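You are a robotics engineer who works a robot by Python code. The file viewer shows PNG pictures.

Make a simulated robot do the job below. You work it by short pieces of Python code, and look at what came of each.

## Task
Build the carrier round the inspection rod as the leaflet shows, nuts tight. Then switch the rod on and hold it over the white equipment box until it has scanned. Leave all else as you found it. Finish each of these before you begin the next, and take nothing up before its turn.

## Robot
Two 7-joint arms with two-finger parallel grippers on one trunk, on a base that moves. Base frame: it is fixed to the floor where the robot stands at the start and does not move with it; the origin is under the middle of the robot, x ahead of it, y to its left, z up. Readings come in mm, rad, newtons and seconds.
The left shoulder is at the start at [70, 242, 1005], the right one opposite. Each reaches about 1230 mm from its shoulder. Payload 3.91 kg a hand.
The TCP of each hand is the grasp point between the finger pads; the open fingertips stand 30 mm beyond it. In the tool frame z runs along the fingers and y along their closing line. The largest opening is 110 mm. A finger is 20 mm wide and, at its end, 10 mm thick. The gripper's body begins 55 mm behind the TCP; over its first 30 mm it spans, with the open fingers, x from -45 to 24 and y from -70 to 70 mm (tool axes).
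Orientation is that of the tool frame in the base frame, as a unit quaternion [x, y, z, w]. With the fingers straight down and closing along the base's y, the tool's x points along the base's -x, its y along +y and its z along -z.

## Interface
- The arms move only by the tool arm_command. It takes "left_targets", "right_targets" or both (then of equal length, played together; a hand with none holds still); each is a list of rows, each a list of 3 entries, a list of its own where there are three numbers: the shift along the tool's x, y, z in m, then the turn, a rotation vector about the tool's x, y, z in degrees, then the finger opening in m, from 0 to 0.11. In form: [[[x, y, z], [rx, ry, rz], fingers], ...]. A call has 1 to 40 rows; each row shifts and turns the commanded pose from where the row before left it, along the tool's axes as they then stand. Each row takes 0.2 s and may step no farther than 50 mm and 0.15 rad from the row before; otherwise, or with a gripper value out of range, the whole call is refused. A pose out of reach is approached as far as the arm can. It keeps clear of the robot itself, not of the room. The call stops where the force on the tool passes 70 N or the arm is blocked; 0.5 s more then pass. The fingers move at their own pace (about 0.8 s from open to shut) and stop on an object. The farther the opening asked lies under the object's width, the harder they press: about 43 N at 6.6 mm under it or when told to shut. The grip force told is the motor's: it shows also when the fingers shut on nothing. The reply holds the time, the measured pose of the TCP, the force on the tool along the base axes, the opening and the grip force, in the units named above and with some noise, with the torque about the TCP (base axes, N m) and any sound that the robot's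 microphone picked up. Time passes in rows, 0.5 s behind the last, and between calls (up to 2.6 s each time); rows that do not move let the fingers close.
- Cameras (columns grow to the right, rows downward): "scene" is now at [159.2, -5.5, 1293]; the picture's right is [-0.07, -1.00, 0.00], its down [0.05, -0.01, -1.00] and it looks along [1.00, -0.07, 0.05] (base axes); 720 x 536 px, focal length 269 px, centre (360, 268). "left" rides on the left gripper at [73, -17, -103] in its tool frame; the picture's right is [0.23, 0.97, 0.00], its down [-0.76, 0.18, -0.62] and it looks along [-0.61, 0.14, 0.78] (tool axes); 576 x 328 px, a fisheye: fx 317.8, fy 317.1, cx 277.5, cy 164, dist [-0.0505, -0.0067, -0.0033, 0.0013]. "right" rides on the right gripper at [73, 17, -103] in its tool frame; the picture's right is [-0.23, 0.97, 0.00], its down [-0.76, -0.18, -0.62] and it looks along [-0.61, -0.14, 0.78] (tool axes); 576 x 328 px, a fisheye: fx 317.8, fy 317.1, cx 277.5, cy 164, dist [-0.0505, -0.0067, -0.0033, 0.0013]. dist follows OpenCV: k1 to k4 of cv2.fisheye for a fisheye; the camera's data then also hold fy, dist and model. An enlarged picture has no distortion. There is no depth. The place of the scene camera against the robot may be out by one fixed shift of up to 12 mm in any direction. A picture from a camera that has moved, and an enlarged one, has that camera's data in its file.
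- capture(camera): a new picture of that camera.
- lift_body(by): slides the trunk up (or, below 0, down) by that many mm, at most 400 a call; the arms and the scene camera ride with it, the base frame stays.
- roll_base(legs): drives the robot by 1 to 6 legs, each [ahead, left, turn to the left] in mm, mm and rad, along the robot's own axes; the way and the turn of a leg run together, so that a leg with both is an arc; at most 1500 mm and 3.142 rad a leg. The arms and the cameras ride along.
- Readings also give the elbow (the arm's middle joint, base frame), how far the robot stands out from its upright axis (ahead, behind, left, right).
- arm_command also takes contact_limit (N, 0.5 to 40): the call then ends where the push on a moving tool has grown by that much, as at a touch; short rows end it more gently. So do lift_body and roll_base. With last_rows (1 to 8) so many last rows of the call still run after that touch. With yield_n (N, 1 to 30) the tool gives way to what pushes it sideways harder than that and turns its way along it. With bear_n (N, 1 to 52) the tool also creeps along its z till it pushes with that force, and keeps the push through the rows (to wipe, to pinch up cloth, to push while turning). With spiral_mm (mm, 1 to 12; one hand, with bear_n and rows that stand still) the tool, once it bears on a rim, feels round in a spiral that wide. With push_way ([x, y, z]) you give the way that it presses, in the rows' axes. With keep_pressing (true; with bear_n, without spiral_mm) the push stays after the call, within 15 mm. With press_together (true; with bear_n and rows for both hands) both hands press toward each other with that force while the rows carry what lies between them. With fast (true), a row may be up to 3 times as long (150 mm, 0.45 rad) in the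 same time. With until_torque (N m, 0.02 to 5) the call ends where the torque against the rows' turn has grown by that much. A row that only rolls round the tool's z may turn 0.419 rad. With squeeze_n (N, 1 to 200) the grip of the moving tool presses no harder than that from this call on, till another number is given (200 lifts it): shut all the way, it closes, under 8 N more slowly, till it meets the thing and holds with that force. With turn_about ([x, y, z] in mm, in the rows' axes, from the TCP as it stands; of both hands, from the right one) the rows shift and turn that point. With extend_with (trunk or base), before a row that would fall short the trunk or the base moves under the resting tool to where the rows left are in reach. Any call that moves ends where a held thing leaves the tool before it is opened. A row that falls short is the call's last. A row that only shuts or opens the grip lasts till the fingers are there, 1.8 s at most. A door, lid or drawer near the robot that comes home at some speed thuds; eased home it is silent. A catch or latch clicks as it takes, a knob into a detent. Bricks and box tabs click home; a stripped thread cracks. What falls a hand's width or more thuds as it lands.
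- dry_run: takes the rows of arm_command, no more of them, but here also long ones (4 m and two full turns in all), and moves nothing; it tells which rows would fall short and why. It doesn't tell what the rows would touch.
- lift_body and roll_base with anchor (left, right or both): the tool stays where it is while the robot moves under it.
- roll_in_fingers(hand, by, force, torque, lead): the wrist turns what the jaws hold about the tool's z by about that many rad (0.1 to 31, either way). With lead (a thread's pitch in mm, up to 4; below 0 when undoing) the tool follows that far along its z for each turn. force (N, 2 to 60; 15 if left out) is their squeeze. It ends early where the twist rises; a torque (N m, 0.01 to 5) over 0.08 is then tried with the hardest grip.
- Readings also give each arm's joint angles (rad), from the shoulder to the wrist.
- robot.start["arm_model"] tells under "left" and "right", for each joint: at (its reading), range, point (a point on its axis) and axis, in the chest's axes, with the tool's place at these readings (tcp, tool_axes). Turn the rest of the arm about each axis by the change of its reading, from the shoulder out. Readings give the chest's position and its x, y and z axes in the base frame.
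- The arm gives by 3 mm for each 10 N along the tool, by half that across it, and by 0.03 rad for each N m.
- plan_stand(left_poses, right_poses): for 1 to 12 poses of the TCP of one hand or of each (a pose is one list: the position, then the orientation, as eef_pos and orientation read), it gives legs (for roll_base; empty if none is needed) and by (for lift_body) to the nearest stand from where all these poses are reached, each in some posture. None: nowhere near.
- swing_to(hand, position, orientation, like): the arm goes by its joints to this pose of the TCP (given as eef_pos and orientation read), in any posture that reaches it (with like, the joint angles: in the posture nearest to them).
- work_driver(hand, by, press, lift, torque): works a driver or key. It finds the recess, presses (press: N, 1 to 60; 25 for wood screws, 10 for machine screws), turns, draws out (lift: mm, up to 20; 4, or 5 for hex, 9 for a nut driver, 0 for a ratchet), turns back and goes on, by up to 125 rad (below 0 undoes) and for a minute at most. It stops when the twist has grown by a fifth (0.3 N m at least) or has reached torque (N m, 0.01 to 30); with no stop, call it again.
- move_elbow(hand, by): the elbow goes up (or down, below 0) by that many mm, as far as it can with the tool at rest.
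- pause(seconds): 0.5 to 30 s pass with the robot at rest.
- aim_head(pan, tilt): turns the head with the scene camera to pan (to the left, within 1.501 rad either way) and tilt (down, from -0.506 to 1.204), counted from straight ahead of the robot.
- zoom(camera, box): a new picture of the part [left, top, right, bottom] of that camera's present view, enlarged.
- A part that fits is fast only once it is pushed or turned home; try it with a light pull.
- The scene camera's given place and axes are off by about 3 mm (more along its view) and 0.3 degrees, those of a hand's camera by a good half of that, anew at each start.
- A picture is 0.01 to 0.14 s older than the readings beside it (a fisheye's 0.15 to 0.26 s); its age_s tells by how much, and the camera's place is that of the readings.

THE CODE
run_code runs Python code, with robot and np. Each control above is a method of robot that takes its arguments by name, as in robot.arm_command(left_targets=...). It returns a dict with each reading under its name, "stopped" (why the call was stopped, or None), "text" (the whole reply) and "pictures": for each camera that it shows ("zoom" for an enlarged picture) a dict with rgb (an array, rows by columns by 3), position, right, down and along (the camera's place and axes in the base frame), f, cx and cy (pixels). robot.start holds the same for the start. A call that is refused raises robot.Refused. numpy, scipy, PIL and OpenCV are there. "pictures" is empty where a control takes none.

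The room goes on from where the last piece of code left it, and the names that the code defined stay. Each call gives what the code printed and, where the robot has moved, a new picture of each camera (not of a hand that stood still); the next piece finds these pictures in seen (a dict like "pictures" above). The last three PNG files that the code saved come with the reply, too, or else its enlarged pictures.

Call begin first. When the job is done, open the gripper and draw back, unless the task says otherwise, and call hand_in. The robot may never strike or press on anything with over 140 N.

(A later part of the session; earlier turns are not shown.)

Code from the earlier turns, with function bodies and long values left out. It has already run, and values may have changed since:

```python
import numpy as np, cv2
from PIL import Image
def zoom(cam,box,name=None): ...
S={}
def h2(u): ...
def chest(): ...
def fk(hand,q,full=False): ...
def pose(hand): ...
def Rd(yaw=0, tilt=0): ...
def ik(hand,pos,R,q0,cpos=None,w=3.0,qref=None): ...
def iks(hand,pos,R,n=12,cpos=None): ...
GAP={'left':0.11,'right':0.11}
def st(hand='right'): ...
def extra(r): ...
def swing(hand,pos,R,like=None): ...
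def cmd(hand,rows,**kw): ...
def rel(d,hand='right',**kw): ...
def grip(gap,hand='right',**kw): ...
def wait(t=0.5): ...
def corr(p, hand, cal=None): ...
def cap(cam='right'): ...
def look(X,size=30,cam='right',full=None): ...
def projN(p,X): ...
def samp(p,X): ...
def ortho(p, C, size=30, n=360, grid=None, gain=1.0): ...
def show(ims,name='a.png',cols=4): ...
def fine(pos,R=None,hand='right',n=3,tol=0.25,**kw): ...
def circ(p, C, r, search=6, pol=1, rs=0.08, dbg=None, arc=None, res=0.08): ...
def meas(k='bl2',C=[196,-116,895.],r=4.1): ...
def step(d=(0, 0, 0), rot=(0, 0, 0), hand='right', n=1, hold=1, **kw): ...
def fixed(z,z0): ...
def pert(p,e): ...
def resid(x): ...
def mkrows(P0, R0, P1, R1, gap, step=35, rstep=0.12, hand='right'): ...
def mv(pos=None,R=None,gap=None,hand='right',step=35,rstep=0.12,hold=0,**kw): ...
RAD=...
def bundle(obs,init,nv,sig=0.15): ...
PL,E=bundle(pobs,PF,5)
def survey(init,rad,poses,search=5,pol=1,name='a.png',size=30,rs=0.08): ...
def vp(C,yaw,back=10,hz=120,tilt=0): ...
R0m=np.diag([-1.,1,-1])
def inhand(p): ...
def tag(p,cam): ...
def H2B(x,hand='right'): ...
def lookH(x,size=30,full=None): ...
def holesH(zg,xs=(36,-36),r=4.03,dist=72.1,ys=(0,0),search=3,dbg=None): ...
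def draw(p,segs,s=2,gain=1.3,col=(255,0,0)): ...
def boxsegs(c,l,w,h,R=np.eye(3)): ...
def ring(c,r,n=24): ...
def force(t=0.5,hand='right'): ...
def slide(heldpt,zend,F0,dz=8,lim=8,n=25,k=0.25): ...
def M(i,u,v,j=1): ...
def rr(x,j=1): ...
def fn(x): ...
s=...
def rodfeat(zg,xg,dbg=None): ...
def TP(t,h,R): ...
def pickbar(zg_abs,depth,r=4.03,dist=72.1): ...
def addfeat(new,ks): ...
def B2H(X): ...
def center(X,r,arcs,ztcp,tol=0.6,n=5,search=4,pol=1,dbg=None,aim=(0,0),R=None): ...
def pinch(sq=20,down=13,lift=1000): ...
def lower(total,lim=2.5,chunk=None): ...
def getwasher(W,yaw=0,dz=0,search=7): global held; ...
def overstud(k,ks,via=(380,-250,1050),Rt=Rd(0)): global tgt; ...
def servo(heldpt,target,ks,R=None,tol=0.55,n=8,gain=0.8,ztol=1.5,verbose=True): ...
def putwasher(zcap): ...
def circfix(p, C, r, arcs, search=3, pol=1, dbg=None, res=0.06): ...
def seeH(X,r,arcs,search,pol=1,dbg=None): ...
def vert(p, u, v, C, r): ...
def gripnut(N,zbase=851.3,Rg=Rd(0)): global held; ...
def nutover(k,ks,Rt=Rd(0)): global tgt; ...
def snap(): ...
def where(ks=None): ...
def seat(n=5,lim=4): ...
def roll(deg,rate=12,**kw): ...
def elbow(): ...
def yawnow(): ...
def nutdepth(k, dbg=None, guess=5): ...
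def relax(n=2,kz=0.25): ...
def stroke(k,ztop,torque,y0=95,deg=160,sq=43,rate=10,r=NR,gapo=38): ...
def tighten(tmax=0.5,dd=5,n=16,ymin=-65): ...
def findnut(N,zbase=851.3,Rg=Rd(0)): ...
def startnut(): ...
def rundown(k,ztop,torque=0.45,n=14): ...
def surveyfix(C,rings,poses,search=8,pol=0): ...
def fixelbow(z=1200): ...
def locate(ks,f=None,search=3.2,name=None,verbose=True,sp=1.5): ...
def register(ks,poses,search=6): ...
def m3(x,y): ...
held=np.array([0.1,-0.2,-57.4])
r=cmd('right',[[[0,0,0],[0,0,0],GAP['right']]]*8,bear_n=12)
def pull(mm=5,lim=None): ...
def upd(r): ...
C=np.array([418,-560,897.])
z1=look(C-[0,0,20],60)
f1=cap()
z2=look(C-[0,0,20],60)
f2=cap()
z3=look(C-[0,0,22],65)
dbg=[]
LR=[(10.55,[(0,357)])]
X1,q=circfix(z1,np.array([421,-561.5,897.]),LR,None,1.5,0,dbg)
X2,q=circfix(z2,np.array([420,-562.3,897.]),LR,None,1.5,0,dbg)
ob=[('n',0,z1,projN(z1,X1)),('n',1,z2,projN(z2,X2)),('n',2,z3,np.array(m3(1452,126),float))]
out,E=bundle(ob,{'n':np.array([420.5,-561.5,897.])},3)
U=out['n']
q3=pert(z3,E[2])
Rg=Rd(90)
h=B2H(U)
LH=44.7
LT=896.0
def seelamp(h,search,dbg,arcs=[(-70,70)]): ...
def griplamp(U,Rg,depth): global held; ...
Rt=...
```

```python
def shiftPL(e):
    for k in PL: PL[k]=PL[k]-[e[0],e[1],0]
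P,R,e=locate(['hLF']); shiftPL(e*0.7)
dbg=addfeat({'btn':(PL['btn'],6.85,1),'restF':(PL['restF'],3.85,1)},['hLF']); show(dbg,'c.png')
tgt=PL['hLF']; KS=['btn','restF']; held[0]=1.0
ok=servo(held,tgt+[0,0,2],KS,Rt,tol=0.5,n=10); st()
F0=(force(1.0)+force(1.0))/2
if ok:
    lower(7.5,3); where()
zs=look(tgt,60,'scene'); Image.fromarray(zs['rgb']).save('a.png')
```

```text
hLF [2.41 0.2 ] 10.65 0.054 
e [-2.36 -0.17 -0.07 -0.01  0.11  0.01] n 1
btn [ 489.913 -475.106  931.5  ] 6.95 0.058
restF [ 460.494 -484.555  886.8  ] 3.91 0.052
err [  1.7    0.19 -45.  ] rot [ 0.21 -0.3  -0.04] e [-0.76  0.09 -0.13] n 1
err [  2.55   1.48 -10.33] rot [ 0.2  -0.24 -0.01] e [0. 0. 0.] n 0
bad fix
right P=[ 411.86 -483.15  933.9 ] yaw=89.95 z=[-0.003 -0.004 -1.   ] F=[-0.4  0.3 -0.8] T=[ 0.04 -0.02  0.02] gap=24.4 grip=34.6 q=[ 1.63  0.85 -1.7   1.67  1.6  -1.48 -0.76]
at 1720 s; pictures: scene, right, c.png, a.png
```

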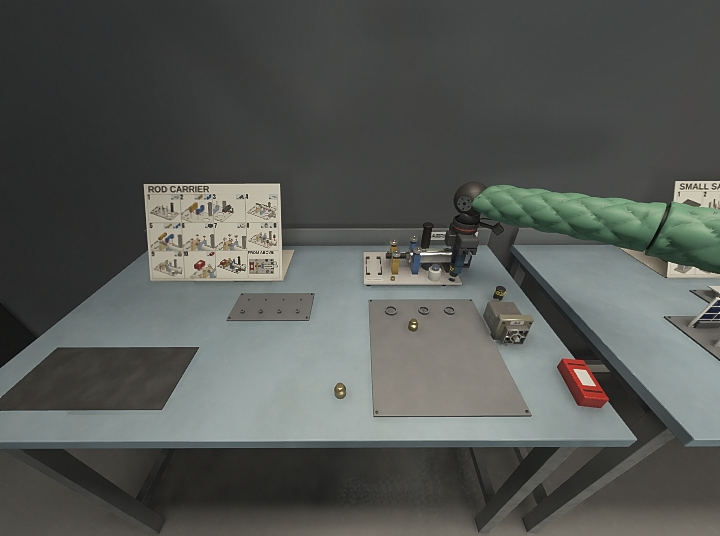

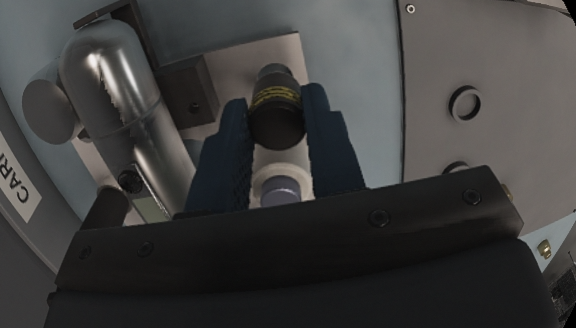

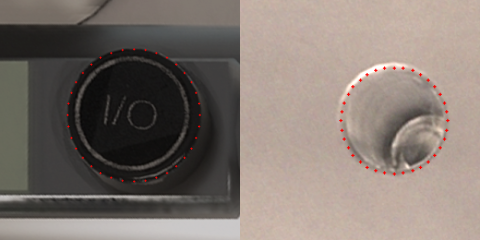

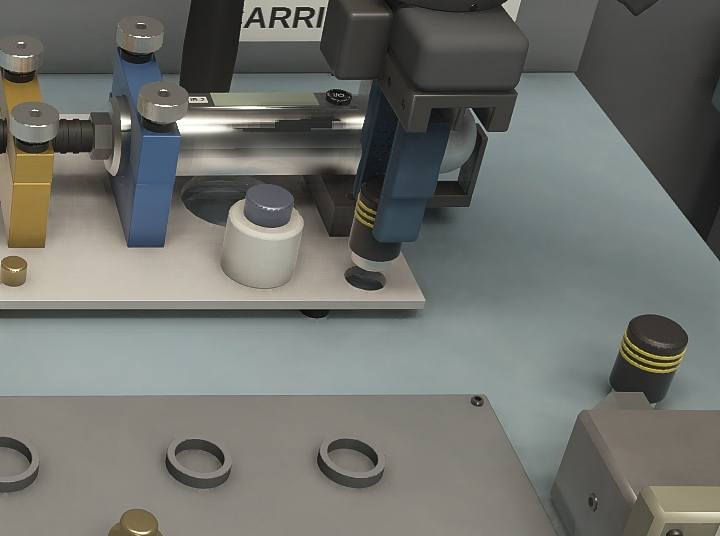

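```python
TPL={}
def gimg(z,X,size,res=0.08):
    g=np.log(ortho(z,X,size,int(round(size/res))).astype(np.float32)+15); return cv2.GaussianBlur(g,(0,0),1.5)
def addpatch(k,X,z,size=14):
    PL[k]=np.array(X,float); RAD[k]=size; TPL[k]=gimg(z,PL[k],size)
def findpatch(k,z,search=3.2,res=0.08):
    s=int(search/res); size=(TPL[k].shape[0]+2*s)*res; g=gimg(z,PL[k],size)
    def gr(a):
        a=a.mean(2); gy,gx=np.gradient(a); return np.dstack([gx,gy]).astype(np.float32)
    m=cv2.matchTemplate(gr(g),gr(TPL[k]),cv2.TM_CCORR_NORMED); _,q,_,(x,y)=cv2.minMaxLoc(m)
    return PL[k]-np.array([(y-s)*res,(x-s)*res,0]),q
_locate0=locate
def locate(ks,f=None,search=3.2,name=None,verbose=True,sp=1.5):
    if not any(k in TPL for k in ks): return _locate0(ks,f,search,name,verbose,sp)
    f=f or cap(); ds=[]
    for k in ks:
        X2,q=findpatch(k,look(PL[k],40,full=f),search)
        if verbose: print(k,(X2-PL[k])[:2].round(2),round(q,2))
        if q>0.55: ds.append(PL[k]-X2)
    locate.n=len(ds); e=np.zeros(6)
    if ds: e[:3]=np.mean(ds,0)
    return f['toolP']+e[:3],f['toolR'],e
wait(0.5); f=cap(); dbg=[]
X,q=circfix(look(tgt,35,full=f),tgt,10.6,[(-150,-30)],4,1,dbg); print(X-tgt,q); e=np.zeros(6); e[:3]=tgt-X
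zc=pert(look([396,-505,865.5],40,full=f),e); im=ortho(zc,[396,-505,865.5],24,300,grid=5)
addpatch('cFR',[397,-505,865.5],zc,14); print(locate(['cFR'])[2]); show(dbg+[im],'c.png')
KS=['cFR']; ok=servo(held,tgt+[0,0,2],KS,Rt,tol=0.5,n=10); st()
if ok:
    lower(7.5,3); where()
zs=look(tgt,60,'scene'); Image.fromarray(zs['rgb']).save('a.png')
```

```text
[-1.26 -0.06  0.  ] 1.450171213749284
cFR [-1.28 -0.08] 0.99
[1.28 0.08 0.   0.   0.   0.  ]
err [ 1.03  0.08 -9.53] rot [ 0.26 -0.26 -0.03] e [1.28 0.08 0.  ] n 1
err [ 0.1   0.21 -0.93] rot [ 0.21 -0.28 -0.03] e [ 1.28 -0.16  0.  ] n 1
right P=[ 413.07 -481.71  924.5 ] yaw=89.95 z=[-0.003 -0.004 -1.   ] F=[ 0.  -0.3 -0.4] T=[ 0.01  0.03 -0.02] gap=24.4 grip=33.8 q=[ 1.62  0.85 -1.7   1.66  1.59 -1.48 -0.76]
  low [ 413.49 -481.34  863.6 ] True [ 0.5 -0.4 -0.9]
  nut-stud [-0.66 -0.55 -1.97] F [ 0.7 -0.2  0.1] n 1
at 1724 s; pictures: scene, right, c.png, a.png
```

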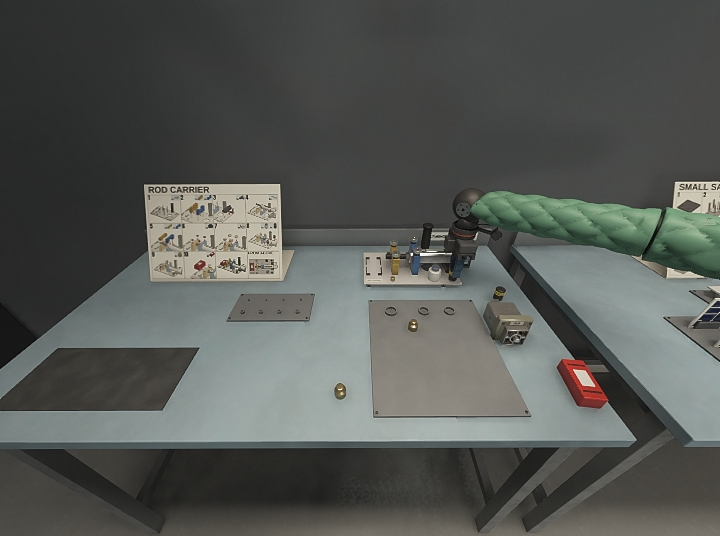

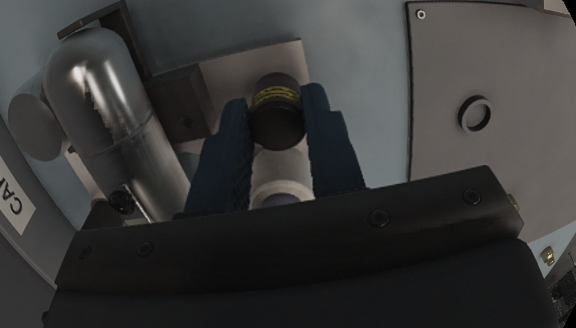

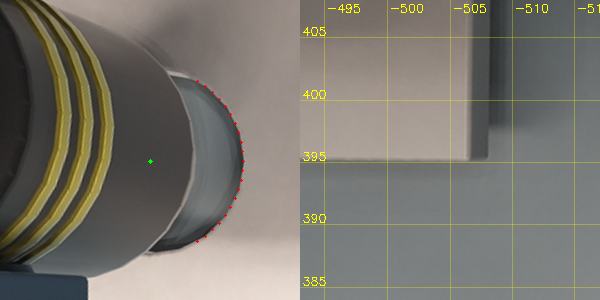

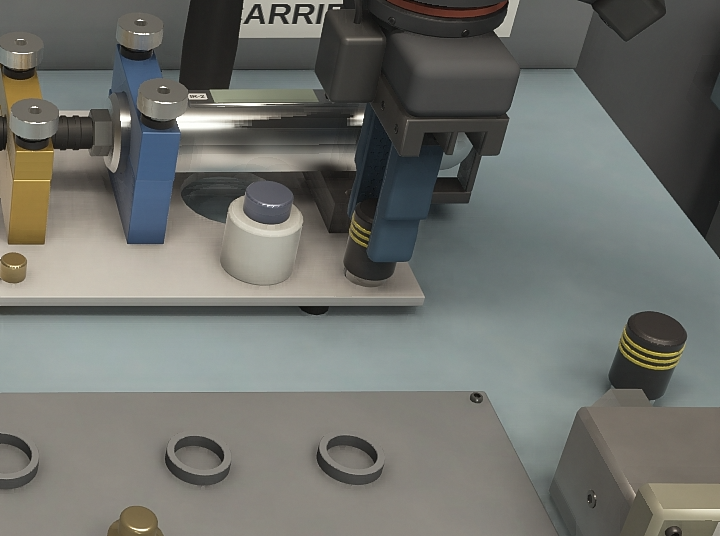

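```python
def home(zend,press=12):
    ok=slide(held,zend,F0,dz=5,lim=6,n=8); print('slide',ok,H2B(held))
    if H2B(held)[2]>zend+2.5: return False
    cmd('right',[[[0,0,0],[0,0,0],GAP['right']]]*8,bear_n=press); print('pressed',H2B(held),force())
    step((0,0,press*0.3),hold=0); ok=pull(7)
    if ok: step((0,0,-1.5))
    return ok
print(home(857))
zs=look(tgt,60,'scene'); Image.fromarray(zs['rgb']).save('a.png')
```

```text
z 863.4 [ 413.5 -481.2] F [ 0.4 -0.6 -1.1]
  z 856.9 [ 412. -481.] F [-0.9 -0.8  0.1]
  SOUND: heard: snap
  z 856.1 [ 414.2 -481.4] F [ 4.9 -0.2 -0.8]
slide True [ 414.178 -481.414  856.1  ]
pressed [ 414.178 -481.414  856.1  ] [ 1.065 -1.427 12.4  ]
    [ 414.3 -481.6  856.1] [-0.5 -2.7  2.3]
    [ 414.3 -481.6  856.1] [-0.4 -2.6 -0.2]
    [ 414.3 -481.6  856.1] [-1.  -2.1 -4. ]
    [ 414.3 -481.6  856.1] [-0.7 -2.5 -7. ]
True
at 1736 s; pictures: scene, right, a.png
```

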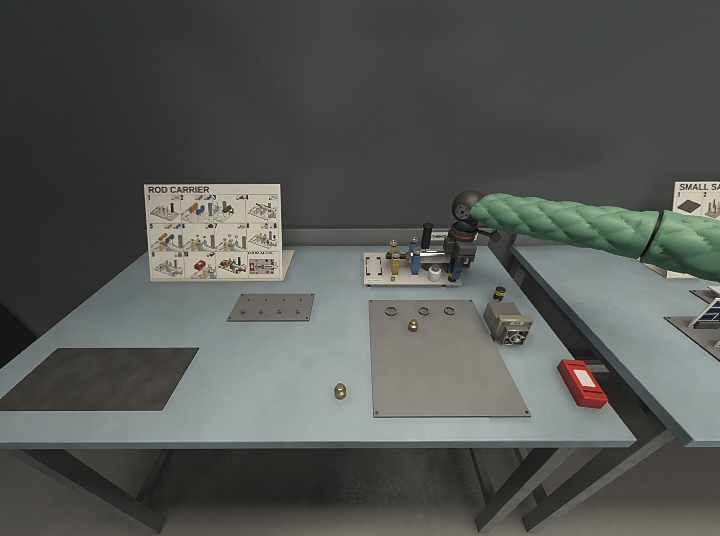

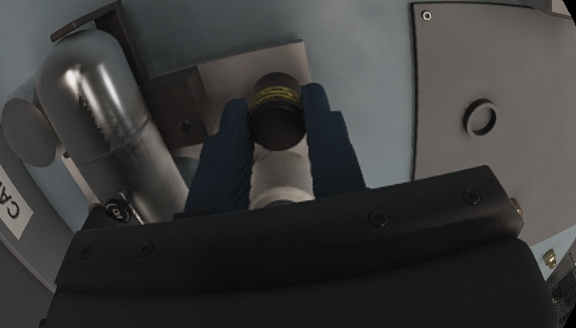

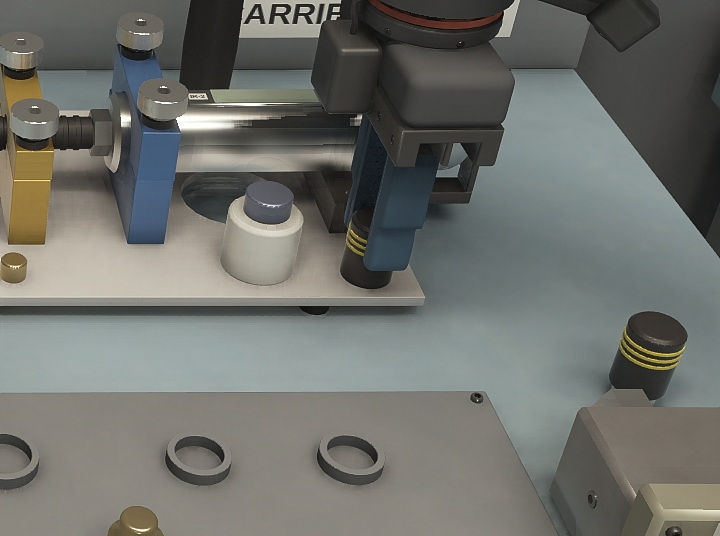

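```python
import inspect
st()
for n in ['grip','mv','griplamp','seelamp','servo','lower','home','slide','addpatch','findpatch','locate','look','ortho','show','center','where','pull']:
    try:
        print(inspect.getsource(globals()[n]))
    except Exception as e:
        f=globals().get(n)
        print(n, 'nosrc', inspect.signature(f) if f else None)
print(PL)
print(RAD)
```

```text
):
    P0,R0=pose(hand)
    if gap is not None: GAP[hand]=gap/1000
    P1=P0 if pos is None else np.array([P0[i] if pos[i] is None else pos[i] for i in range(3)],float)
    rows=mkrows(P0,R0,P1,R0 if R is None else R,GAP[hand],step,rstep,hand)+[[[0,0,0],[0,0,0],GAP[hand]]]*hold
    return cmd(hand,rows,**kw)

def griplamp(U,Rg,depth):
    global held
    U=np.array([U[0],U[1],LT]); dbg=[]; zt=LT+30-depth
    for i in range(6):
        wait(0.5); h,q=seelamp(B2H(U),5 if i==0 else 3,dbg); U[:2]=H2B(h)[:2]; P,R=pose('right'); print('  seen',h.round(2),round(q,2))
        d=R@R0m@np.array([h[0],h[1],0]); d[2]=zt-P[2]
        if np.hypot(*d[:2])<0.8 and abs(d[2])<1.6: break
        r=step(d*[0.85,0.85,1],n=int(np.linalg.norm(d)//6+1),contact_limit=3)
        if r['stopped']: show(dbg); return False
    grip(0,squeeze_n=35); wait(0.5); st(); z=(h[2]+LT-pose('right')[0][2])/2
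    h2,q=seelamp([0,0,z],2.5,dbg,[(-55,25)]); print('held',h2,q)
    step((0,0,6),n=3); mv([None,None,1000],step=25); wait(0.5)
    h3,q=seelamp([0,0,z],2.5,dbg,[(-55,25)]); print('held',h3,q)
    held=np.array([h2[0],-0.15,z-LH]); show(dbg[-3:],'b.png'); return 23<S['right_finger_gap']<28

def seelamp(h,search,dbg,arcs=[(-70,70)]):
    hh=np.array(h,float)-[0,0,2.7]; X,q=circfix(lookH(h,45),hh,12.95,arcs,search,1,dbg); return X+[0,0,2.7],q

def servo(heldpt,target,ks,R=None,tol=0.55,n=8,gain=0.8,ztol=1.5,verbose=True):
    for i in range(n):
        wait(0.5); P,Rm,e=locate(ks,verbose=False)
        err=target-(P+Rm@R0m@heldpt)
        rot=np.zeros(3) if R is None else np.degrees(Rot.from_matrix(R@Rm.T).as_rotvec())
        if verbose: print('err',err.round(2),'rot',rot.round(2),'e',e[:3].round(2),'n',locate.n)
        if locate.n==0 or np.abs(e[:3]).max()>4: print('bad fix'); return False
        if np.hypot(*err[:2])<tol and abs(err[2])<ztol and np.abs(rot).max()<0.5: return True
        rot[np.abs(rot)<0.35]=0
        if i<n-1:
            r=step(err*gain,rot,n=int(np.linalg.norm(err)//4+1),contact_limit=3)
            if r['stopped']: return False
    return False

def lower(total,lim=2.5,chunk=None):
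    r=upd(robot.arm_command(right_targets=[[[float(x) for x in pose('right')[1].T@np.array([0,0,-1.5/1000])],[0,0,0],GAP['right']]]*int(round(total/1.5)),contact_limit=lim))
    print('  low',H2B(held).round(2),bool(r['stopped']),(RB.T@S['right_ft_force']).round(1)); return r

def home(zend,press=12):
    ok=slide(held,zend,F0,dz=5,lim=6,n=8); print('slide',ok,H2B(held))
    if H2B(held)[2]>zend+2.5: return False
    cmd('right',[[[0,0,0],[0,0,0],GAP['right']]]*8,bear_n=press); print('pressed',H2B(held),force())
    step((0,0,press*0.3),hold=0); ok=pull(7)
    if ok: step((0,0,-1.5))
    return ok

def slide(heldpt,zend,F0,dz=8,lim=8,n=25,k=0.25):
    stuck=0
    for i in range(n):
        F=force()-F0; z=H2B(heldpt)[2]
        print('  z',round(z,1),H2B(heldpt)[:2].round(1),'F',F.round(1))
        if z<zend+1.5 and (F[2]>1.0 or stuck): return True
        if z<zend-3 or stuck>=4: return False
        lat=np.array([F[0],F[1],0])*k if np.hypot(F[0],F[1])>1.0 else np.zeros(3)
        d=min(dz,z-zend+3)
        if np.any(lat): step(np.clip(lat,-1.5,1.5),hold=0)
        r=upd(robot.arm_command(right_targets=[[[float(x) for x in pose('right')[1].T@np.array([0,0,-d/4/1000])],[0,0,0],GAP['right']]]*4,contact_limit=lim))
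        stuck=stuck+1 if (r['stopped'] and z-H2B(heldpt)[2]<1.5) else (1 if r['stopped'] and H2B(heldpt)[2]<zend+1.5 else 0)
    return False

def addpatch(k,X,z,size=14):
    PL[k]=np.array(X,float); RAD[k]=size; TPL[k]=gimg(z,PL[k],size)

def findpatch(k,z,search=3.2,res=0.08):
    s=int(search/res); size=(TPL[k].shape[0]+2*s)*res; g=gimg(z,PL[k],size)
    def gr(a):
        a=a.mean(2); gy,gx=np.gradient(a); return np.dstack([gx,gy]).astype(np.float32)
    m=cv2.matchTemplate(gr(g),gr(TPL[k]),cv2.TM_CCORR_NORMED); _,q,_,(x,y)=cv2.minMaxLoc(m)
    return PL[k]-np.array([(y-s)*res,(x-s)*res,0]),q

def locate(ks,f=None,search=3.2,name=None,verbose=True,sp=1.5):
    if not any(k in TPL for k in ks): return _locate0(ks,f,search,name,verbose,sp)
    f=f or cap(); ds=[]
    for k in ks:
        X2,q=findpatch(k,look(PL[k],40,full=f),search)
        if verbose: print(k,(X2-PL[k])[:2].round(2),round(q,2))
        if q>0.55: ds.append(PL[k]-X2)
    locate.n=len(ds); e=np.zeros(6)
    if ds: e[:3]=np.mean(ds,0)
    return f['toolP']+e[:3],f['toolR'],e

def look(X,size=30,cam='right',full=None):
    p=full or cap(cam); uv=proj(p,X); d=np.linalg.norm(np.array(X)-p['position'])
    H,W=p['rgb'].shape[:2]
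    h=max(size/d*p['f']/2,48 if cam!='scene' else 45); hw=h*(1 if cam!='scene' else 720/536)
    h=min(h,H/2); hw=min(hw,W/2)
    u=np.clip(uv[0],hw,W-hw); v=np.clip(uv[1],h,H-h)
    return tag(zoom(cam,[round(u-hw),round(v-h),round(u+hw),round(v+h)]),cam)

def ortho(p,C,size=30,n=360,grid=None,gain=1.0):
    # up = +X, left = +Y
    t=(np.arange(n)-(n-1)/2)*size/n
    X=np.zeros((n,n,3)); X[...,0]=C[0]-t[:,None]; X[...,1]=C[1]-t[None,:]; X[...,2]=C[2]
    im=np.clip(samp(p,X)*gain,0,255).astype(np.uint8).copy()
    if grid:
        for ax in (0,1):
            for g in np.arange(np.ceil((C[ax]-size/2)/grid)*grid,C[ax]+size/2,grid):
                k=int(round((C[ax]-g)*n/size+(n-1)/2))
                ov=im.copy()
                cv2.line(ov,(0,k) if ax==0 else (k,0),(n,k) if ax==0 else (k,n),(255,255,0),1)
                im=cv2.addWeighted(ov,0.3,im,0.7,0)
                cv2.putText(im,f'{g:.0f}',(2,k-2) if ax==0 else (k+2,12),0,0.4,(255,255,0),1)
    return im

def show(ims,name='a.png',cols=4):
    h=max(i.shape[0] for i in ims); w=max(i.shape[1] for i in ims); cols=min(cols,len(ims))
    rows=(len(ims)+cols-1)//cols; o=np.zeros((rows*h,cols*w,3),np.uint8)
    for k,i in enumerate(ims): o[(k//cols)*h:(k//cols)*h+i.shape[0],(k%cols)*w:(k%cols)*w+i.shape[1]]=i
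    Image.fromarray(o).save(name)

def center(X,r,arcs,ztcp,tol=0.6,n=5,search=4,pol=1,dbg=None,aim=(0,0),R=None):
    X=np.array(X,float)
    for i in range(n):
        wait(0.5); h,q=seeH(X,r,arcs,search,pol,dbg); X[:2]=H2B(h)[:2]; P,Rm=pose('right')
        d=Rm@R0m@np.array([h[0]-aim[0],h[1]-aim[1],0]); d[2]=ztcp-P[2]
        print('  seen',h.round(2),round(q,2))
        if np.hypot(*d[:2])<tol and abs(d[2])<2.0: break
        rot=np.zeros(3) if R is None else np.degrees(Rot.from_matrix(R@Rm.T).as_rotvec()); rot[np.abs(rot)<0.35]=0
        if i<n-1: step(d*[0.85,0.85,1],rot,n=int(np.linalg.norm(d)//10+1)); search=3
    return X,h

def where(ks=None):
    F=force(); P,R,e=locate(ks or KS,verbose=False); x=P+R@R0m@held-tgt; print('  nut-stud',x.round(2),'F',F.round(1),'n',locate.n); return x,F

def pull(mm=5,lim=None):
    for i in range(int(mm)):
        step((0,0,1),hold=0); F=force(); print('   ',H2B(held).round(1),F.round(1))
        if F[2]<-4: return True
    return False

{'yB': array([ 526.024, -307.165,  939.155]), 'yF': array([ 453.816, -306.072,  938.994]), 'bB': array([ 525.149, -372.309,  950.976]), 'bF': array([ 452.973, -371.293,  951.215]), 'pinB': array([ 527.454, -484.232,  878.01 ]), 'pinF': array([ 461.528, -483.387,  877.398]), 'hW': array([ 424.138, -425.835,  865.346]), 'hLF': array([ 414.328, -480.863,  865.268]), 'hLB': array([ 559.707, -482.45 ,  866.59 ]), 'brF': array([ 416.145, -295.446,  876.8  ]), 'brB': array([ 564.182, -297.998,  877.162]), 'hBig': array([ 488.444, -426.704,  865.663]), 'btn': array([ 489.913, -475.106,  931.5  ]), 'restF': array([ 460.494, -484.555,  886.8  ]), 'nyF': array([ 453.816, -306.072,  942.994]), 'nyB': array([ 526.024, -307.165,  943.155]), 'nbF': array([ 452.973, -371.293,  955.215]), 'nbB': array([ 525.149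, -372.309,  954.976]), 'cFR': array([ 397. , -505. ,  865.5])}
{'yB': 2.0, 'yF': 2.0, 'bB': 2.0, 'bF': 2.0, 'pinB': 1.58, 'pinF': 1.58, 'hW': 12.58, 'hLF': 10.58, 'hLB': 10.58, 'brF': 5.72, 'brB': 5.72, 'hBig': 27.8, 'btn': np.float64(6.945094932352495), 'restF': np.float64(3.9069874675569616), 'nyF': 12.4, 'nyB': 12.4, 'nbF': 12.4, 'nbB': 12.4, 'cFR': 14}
at 1736 s; pictures: none, as the robot has not moved
```

```python
print(pose('right')[0], force())
grip(36); wait(0.3)
r=mv([None,None,1020],step=12,contact_limit=6); print(r['stopped'],pose('right')[0])
f=cap('right'); s=cap('scene')
Image.fromarray(np.vstack([np.pad(f['rgb'],((0,0),(0,144),(0,0))),s['rgb']])).save('a.png')
```

```text
[ 414.25  -482.344  912.4  ] [-1.307  0.146 -2.2  ]
Traceback (most recent call last):
  File "code113", line 2, in <module>
    grip(36); wait(0.3)
              ~~~~^^^^^
  File "code15", line 42, in wait
    r=upd(robot.pause(seconds=t)); extra(r); return r
          ~~~~~~~~~~~^^^^^^^^^^^
Refused: 0.3 is not a number from 0.5 to 30
at 1737 s; pictures: scene, right
```

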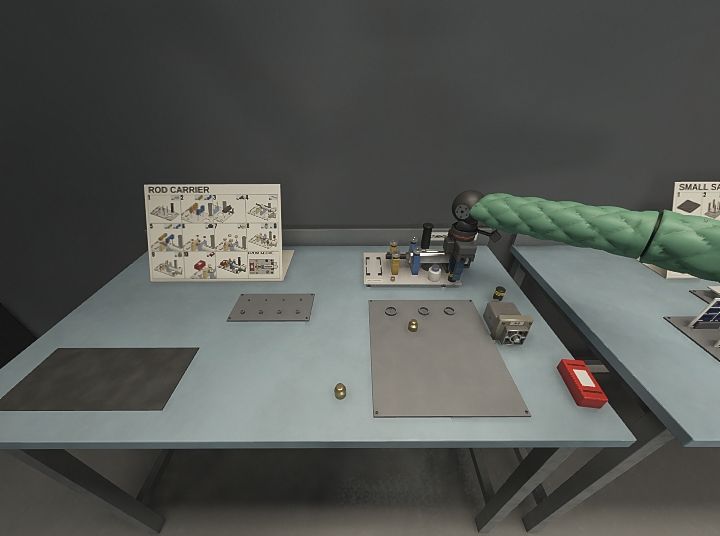

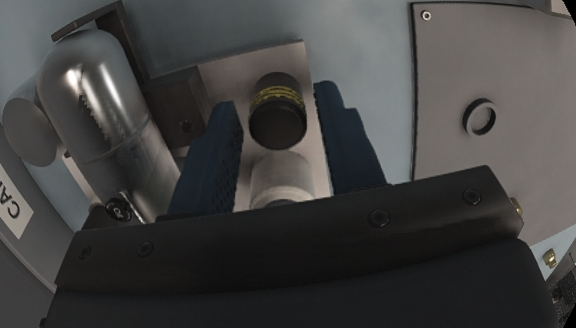

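```python
r=mv([None,None,1020],step=12,contact_limit=6); print(r['stopped'],pose('right')[0])
z1=zoom('scene',[145,215,290,285]) 
Image.fromarray(z1['rgb']).resize((1600,int(1600*z1['rgb'].shape[0]/z1['rgb'].shape[1])),Image.LANCZOS).save('a.png')
print(z1['rgb'].shape)
```

```text
None [ 410.576 -482.905 1022.1  ]
(536, 720, 3)
at 1742 s; pictures: scene, right, a.png
```

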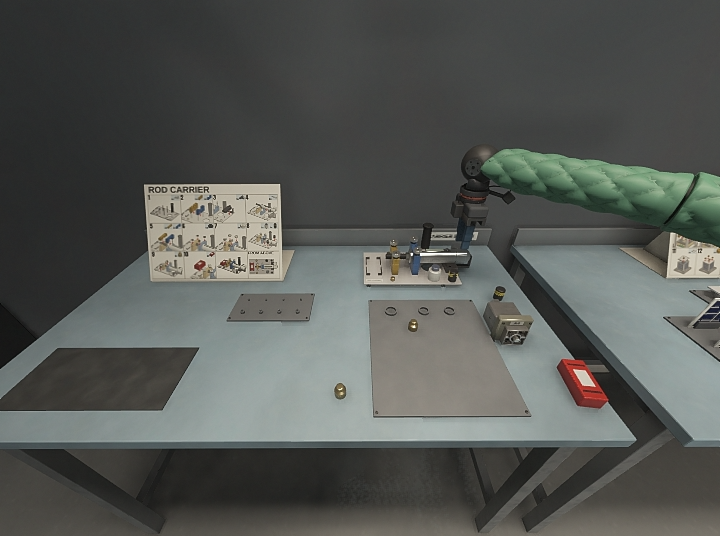

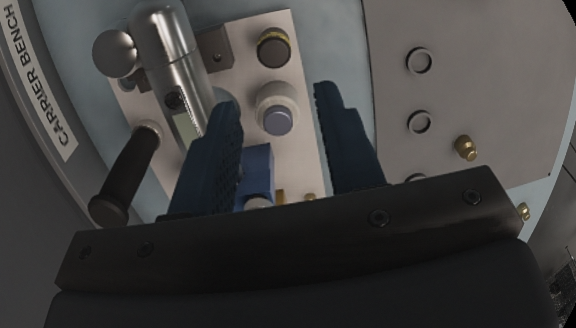

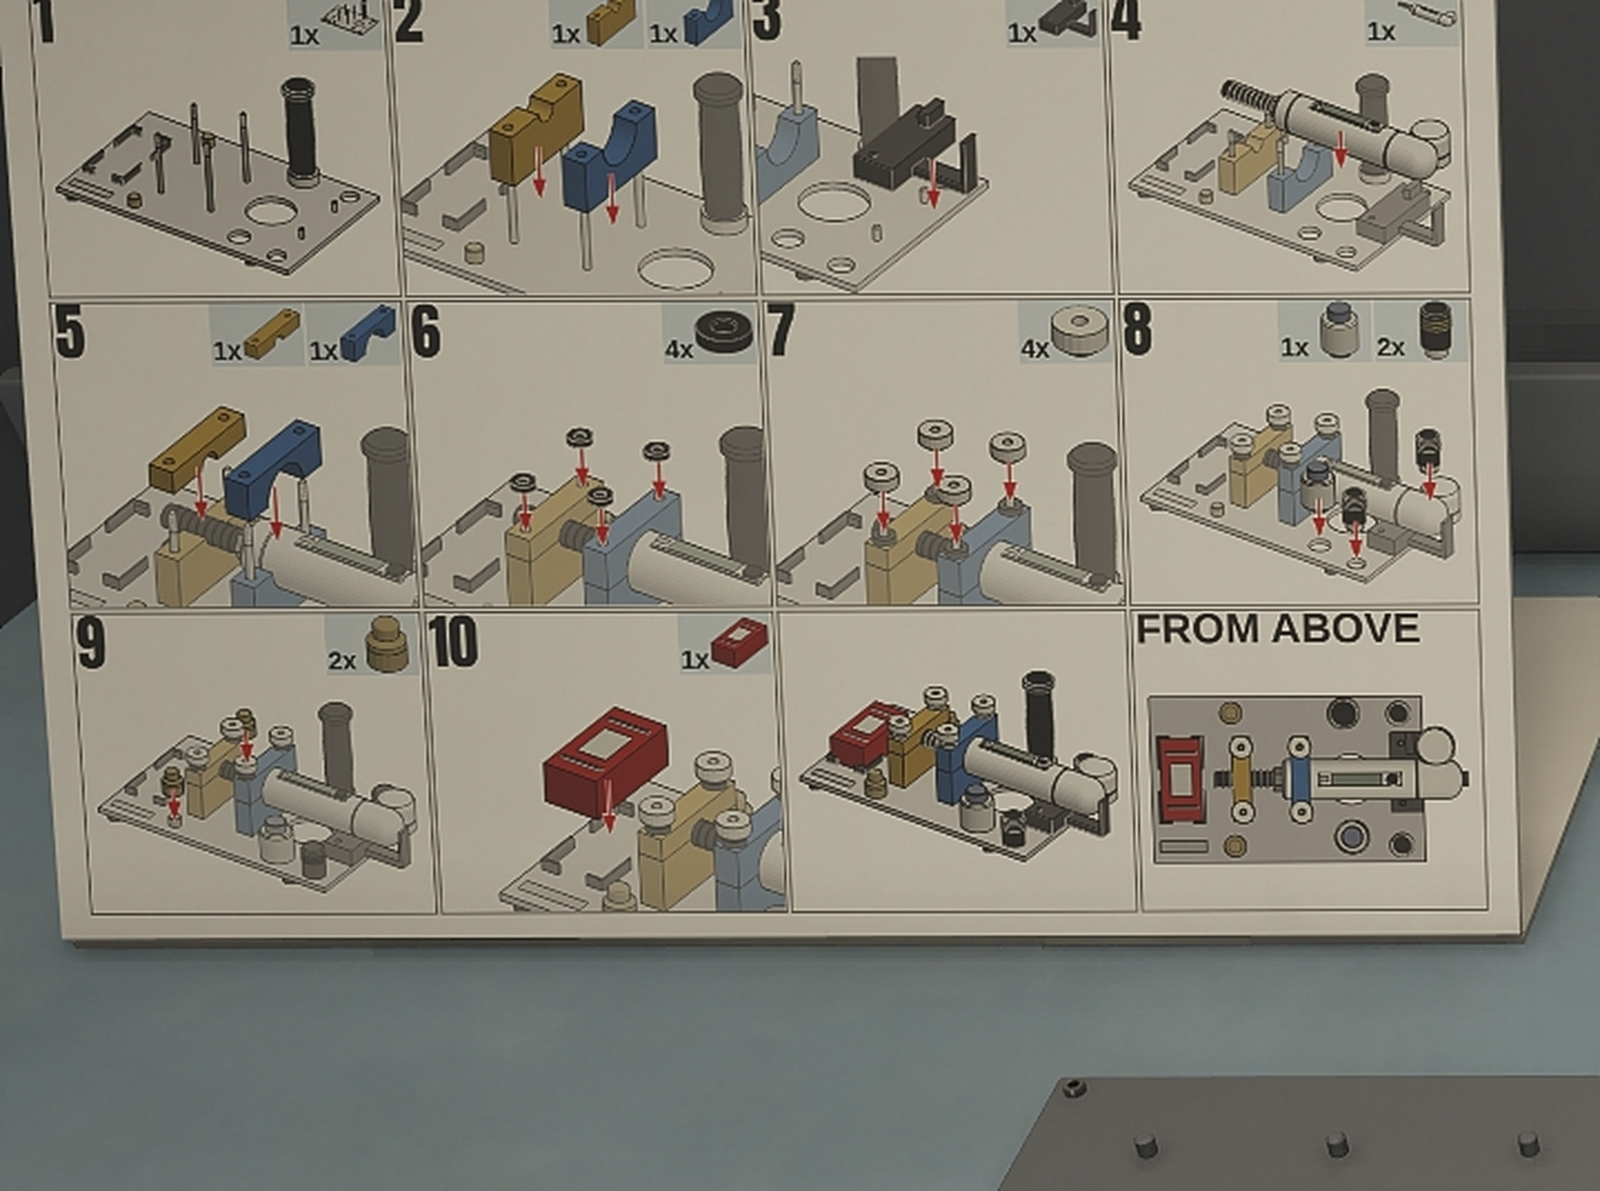

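```python
mv([470,-490,1070],Rd(0,0),gap=42); print(elbow(), S['right_joint_pos'] if 'right_joint_pos' in S else [k for k in S])
mv([555,-484,1070],Rd(-115,0)); wait(0.5); st(); print(elbow())
f=cap('right')
show([f['rgb'],ortho(look(PL['hLB'],90,full=f),PL['hLB'],90,576,10)],'a.png',2)
```

```text
[  56. -783. 1235.] ['stopped', 'text', 'time', 'left_eef_pos', 'left_orientation', 'left_ft_force', 'left_mean force', 'left_wrist_torque', 'left_finger_gap', 'left_grasp_force', 'left_joint angles', 'left_elbow', 'right_eef_pos', 'right_orientation', 'right_ft_force', 'right_mean force', 'right_wrist_torque', 'right_finger_gap', 'right_grasp_force', 'right_joint angles', 'right_elbow', 'trunk travel left (down, up)', 'robot x, y, heading', 'stands out', 'chest position', 'chest axes', 'head pan, tilt', "right joints allow a turn about the tool's z of", 'stopped in row 17 (right hand)', 'right hand out of reach, approached as far as the arm can', 'stopped in row 12 (right hand)', 'stopped in row 4 (right hand)', 'stopped in row 3 (right hand)', 'stopped in row 13 (right hand)', 'stopped in row 2 (right hand)', 'stopped in row 9 (right hand)', 'stopped in row 11 (right hand)', 'stopped in row 6 (right hand)', 'fingers rolled', 'strokes', 'stopped in row 15 (right hand)', 'stopped in row 5 (right hand)', 'stopped in row 20 (right hand)', 'stopped in row 7 (right hand)', 'stopped in row 8 (right hand)', 'heard']
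right P=[ 557.06 -484.76 1066.9 ] yaw=-114.98 z=[-0.002  0.001 -1.   ] F=[-0.7  0.1  0.5] T=[-0.01 -0.02 -0.01] gap=42.5 grip=0.2 q=[ 1.77  0.62 -1.72  1.2   1.73 -1.59  2.57]
[ 103. -718. 1248.]
at 1750 s; pictures: scene, right, a.png
```

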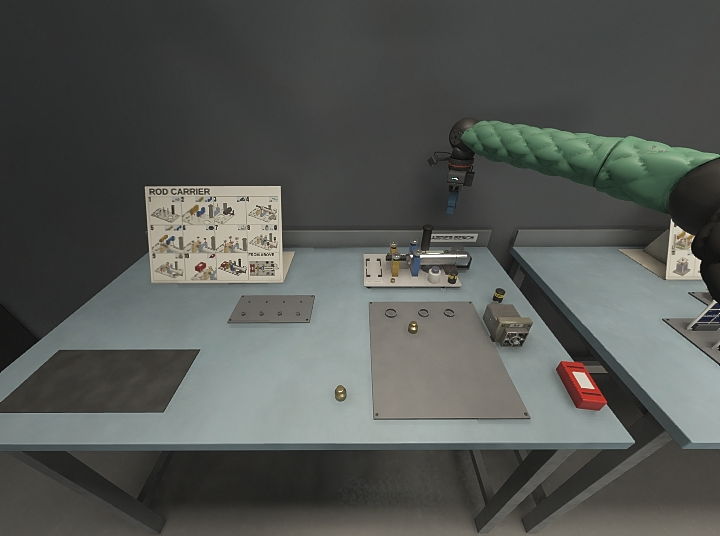

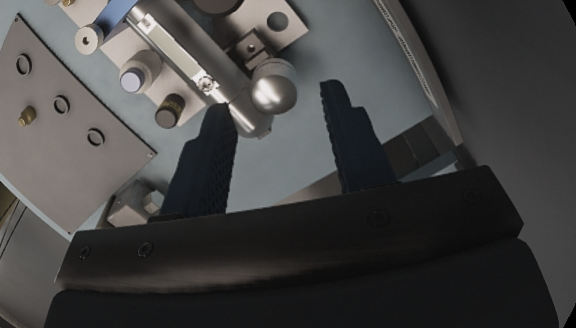

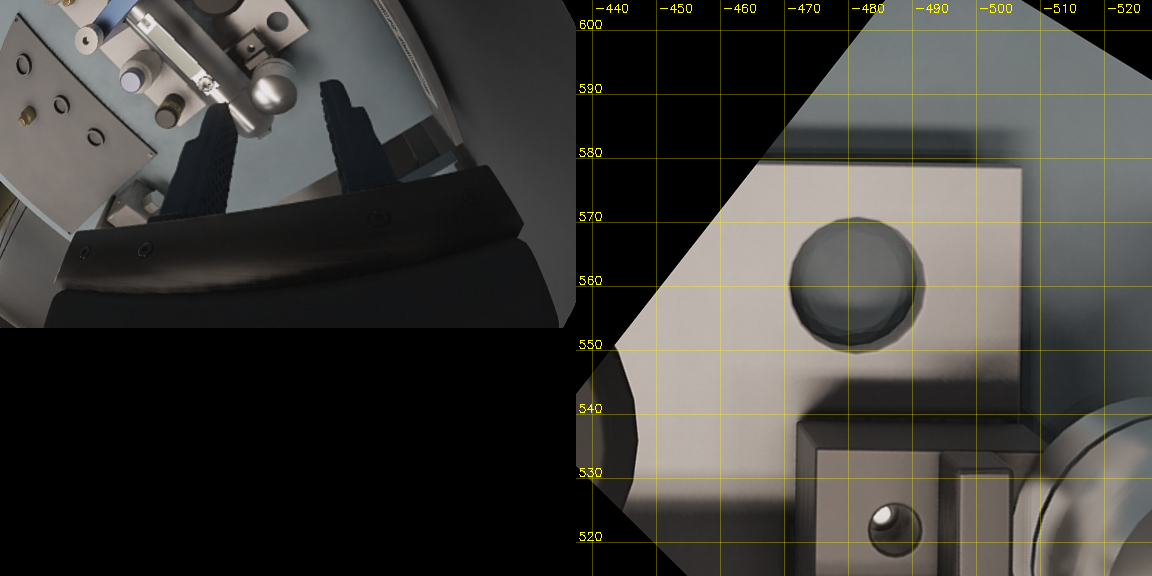

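```python
RL=Rd(-115,0)
r=mv([559.7,-481.5,975],RL,step=15,contact_limit=3); print(r['stopped'])
r=mv([559.7,-481.5,945],RL,step=8,contact_limit=3); print(r['stopped']); wait(0.8); st()
PL['hLB'][2]=865.5
f=cap('right'); dbg=[]
z=look(PL['hLB'],50,full=f)
X,q=circfix(z,PL['hLB'],10.58,[(-180,180)],3,-1,dbg); print(X,q)
X1,q1=circfix(z,PL['hLB'],10.58,[(-180,180)],3,1,dbg); print(X1,q1)
show([f['rgb'],ortho(look(PL['hLB'],90,full=f),PL['hLB'],90,576,10)]+dbg,'a.png',2)
```

```text
None
None
right P=[ 558.09 -481.73  945.8 ] yaw=-114.98 z=[ 0.004 -0.001 -1.   ] F=[ 0.4 -0.3  0. ] T=[ 0.01  0.04 -0.01] gap=42.5 grip=0.1 q=[ 1.66  0.62 -1.77  1.21  1.69 -1.45  2.58]
[ 562.547 -479.97   865.5  ] 0.1564588076192325
[ 559.247 -481.92   865.5  ] 0.9709750832807281
at 1757 s; pictures: scene, right, a.png
```

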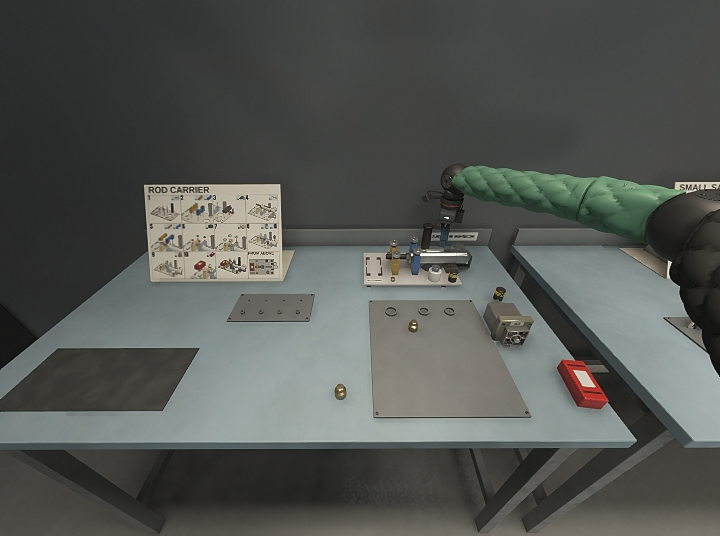

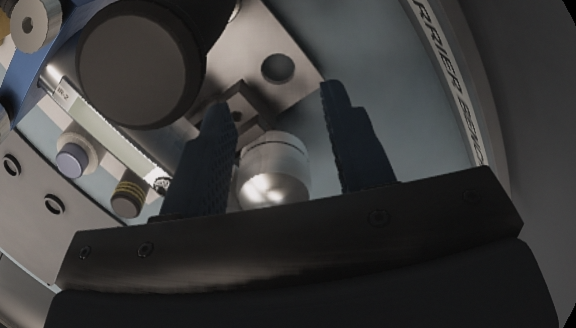

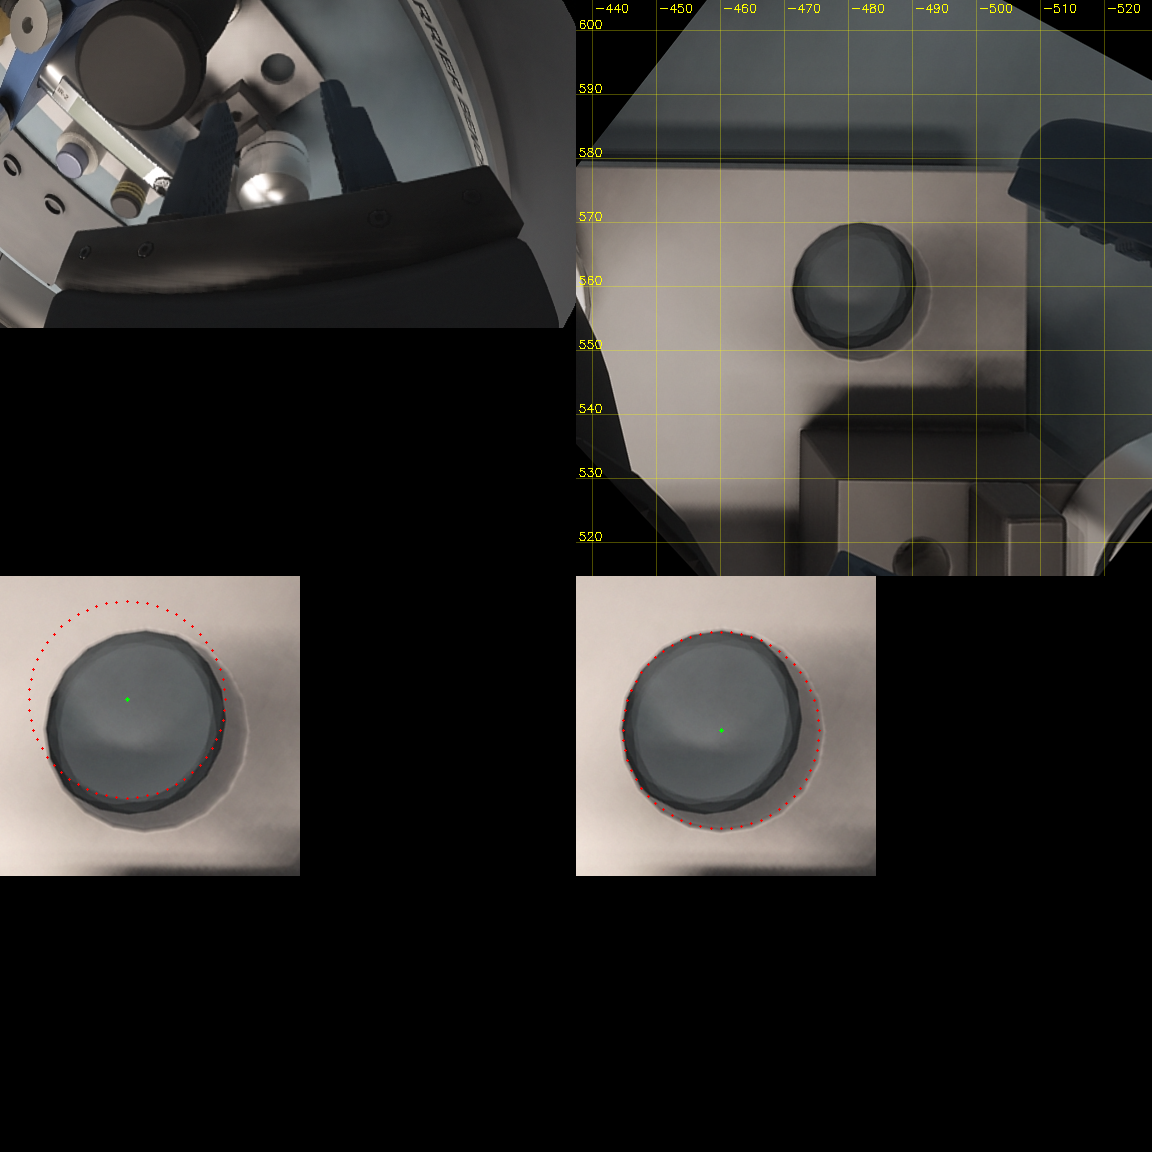

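```python
grip(25); wait(0.8); f=cap('right'); dbg=[]
z=look(PL['hLB'],50,full=f)
X,q=circfix(z,PL['hLB'],10.7,[(-180,180)],3,1,dbg); print(X,q)
Xa,q=circfix(z,PL['hLB'],10.7,[(0,100)],3,1,dbg); print(Xa,q)
PL['hLB']=X.copy()
o1=ortho(look(PL['hLB'],90,full=f),PL['hLB'],90,576,10)
addpatch('cBR',[577.5,-507.5,865.5],look([577.5,-507.5,865.5],40,full=f),10)
r=mv([None,None,1070],RL,step=20,gap=42)
mv([400,-560,1070],Rd(0,0))
mv([330.5,-590,1010],Rd(90,0)); wait(0.8); st()
f2=cap('right')
show([f['rgb'],o1,f2['rgb'],ortho(f2,[330,-590,896],160,576,20)],'a.png',2)
```

```text
[ 559.577 -482.73   865.5  ] 1.1685886882421255
[ 559.607 -482.73   865.5  ] 1.4820811739512842
right P=[ 330.11 -588.68 1010.7 ] yaw=90.17 z=[ 0.  0. -1.] F=[-0.1 -0.1  0.2] T=[-0.   -0.01  0.02] gap=42.3 grip=0.1 q=[ 1.71  1.09 -1.64  1.84  1.65 -1.61 -0.84]
at 1769 s; pictures: scene, right, a.png
```

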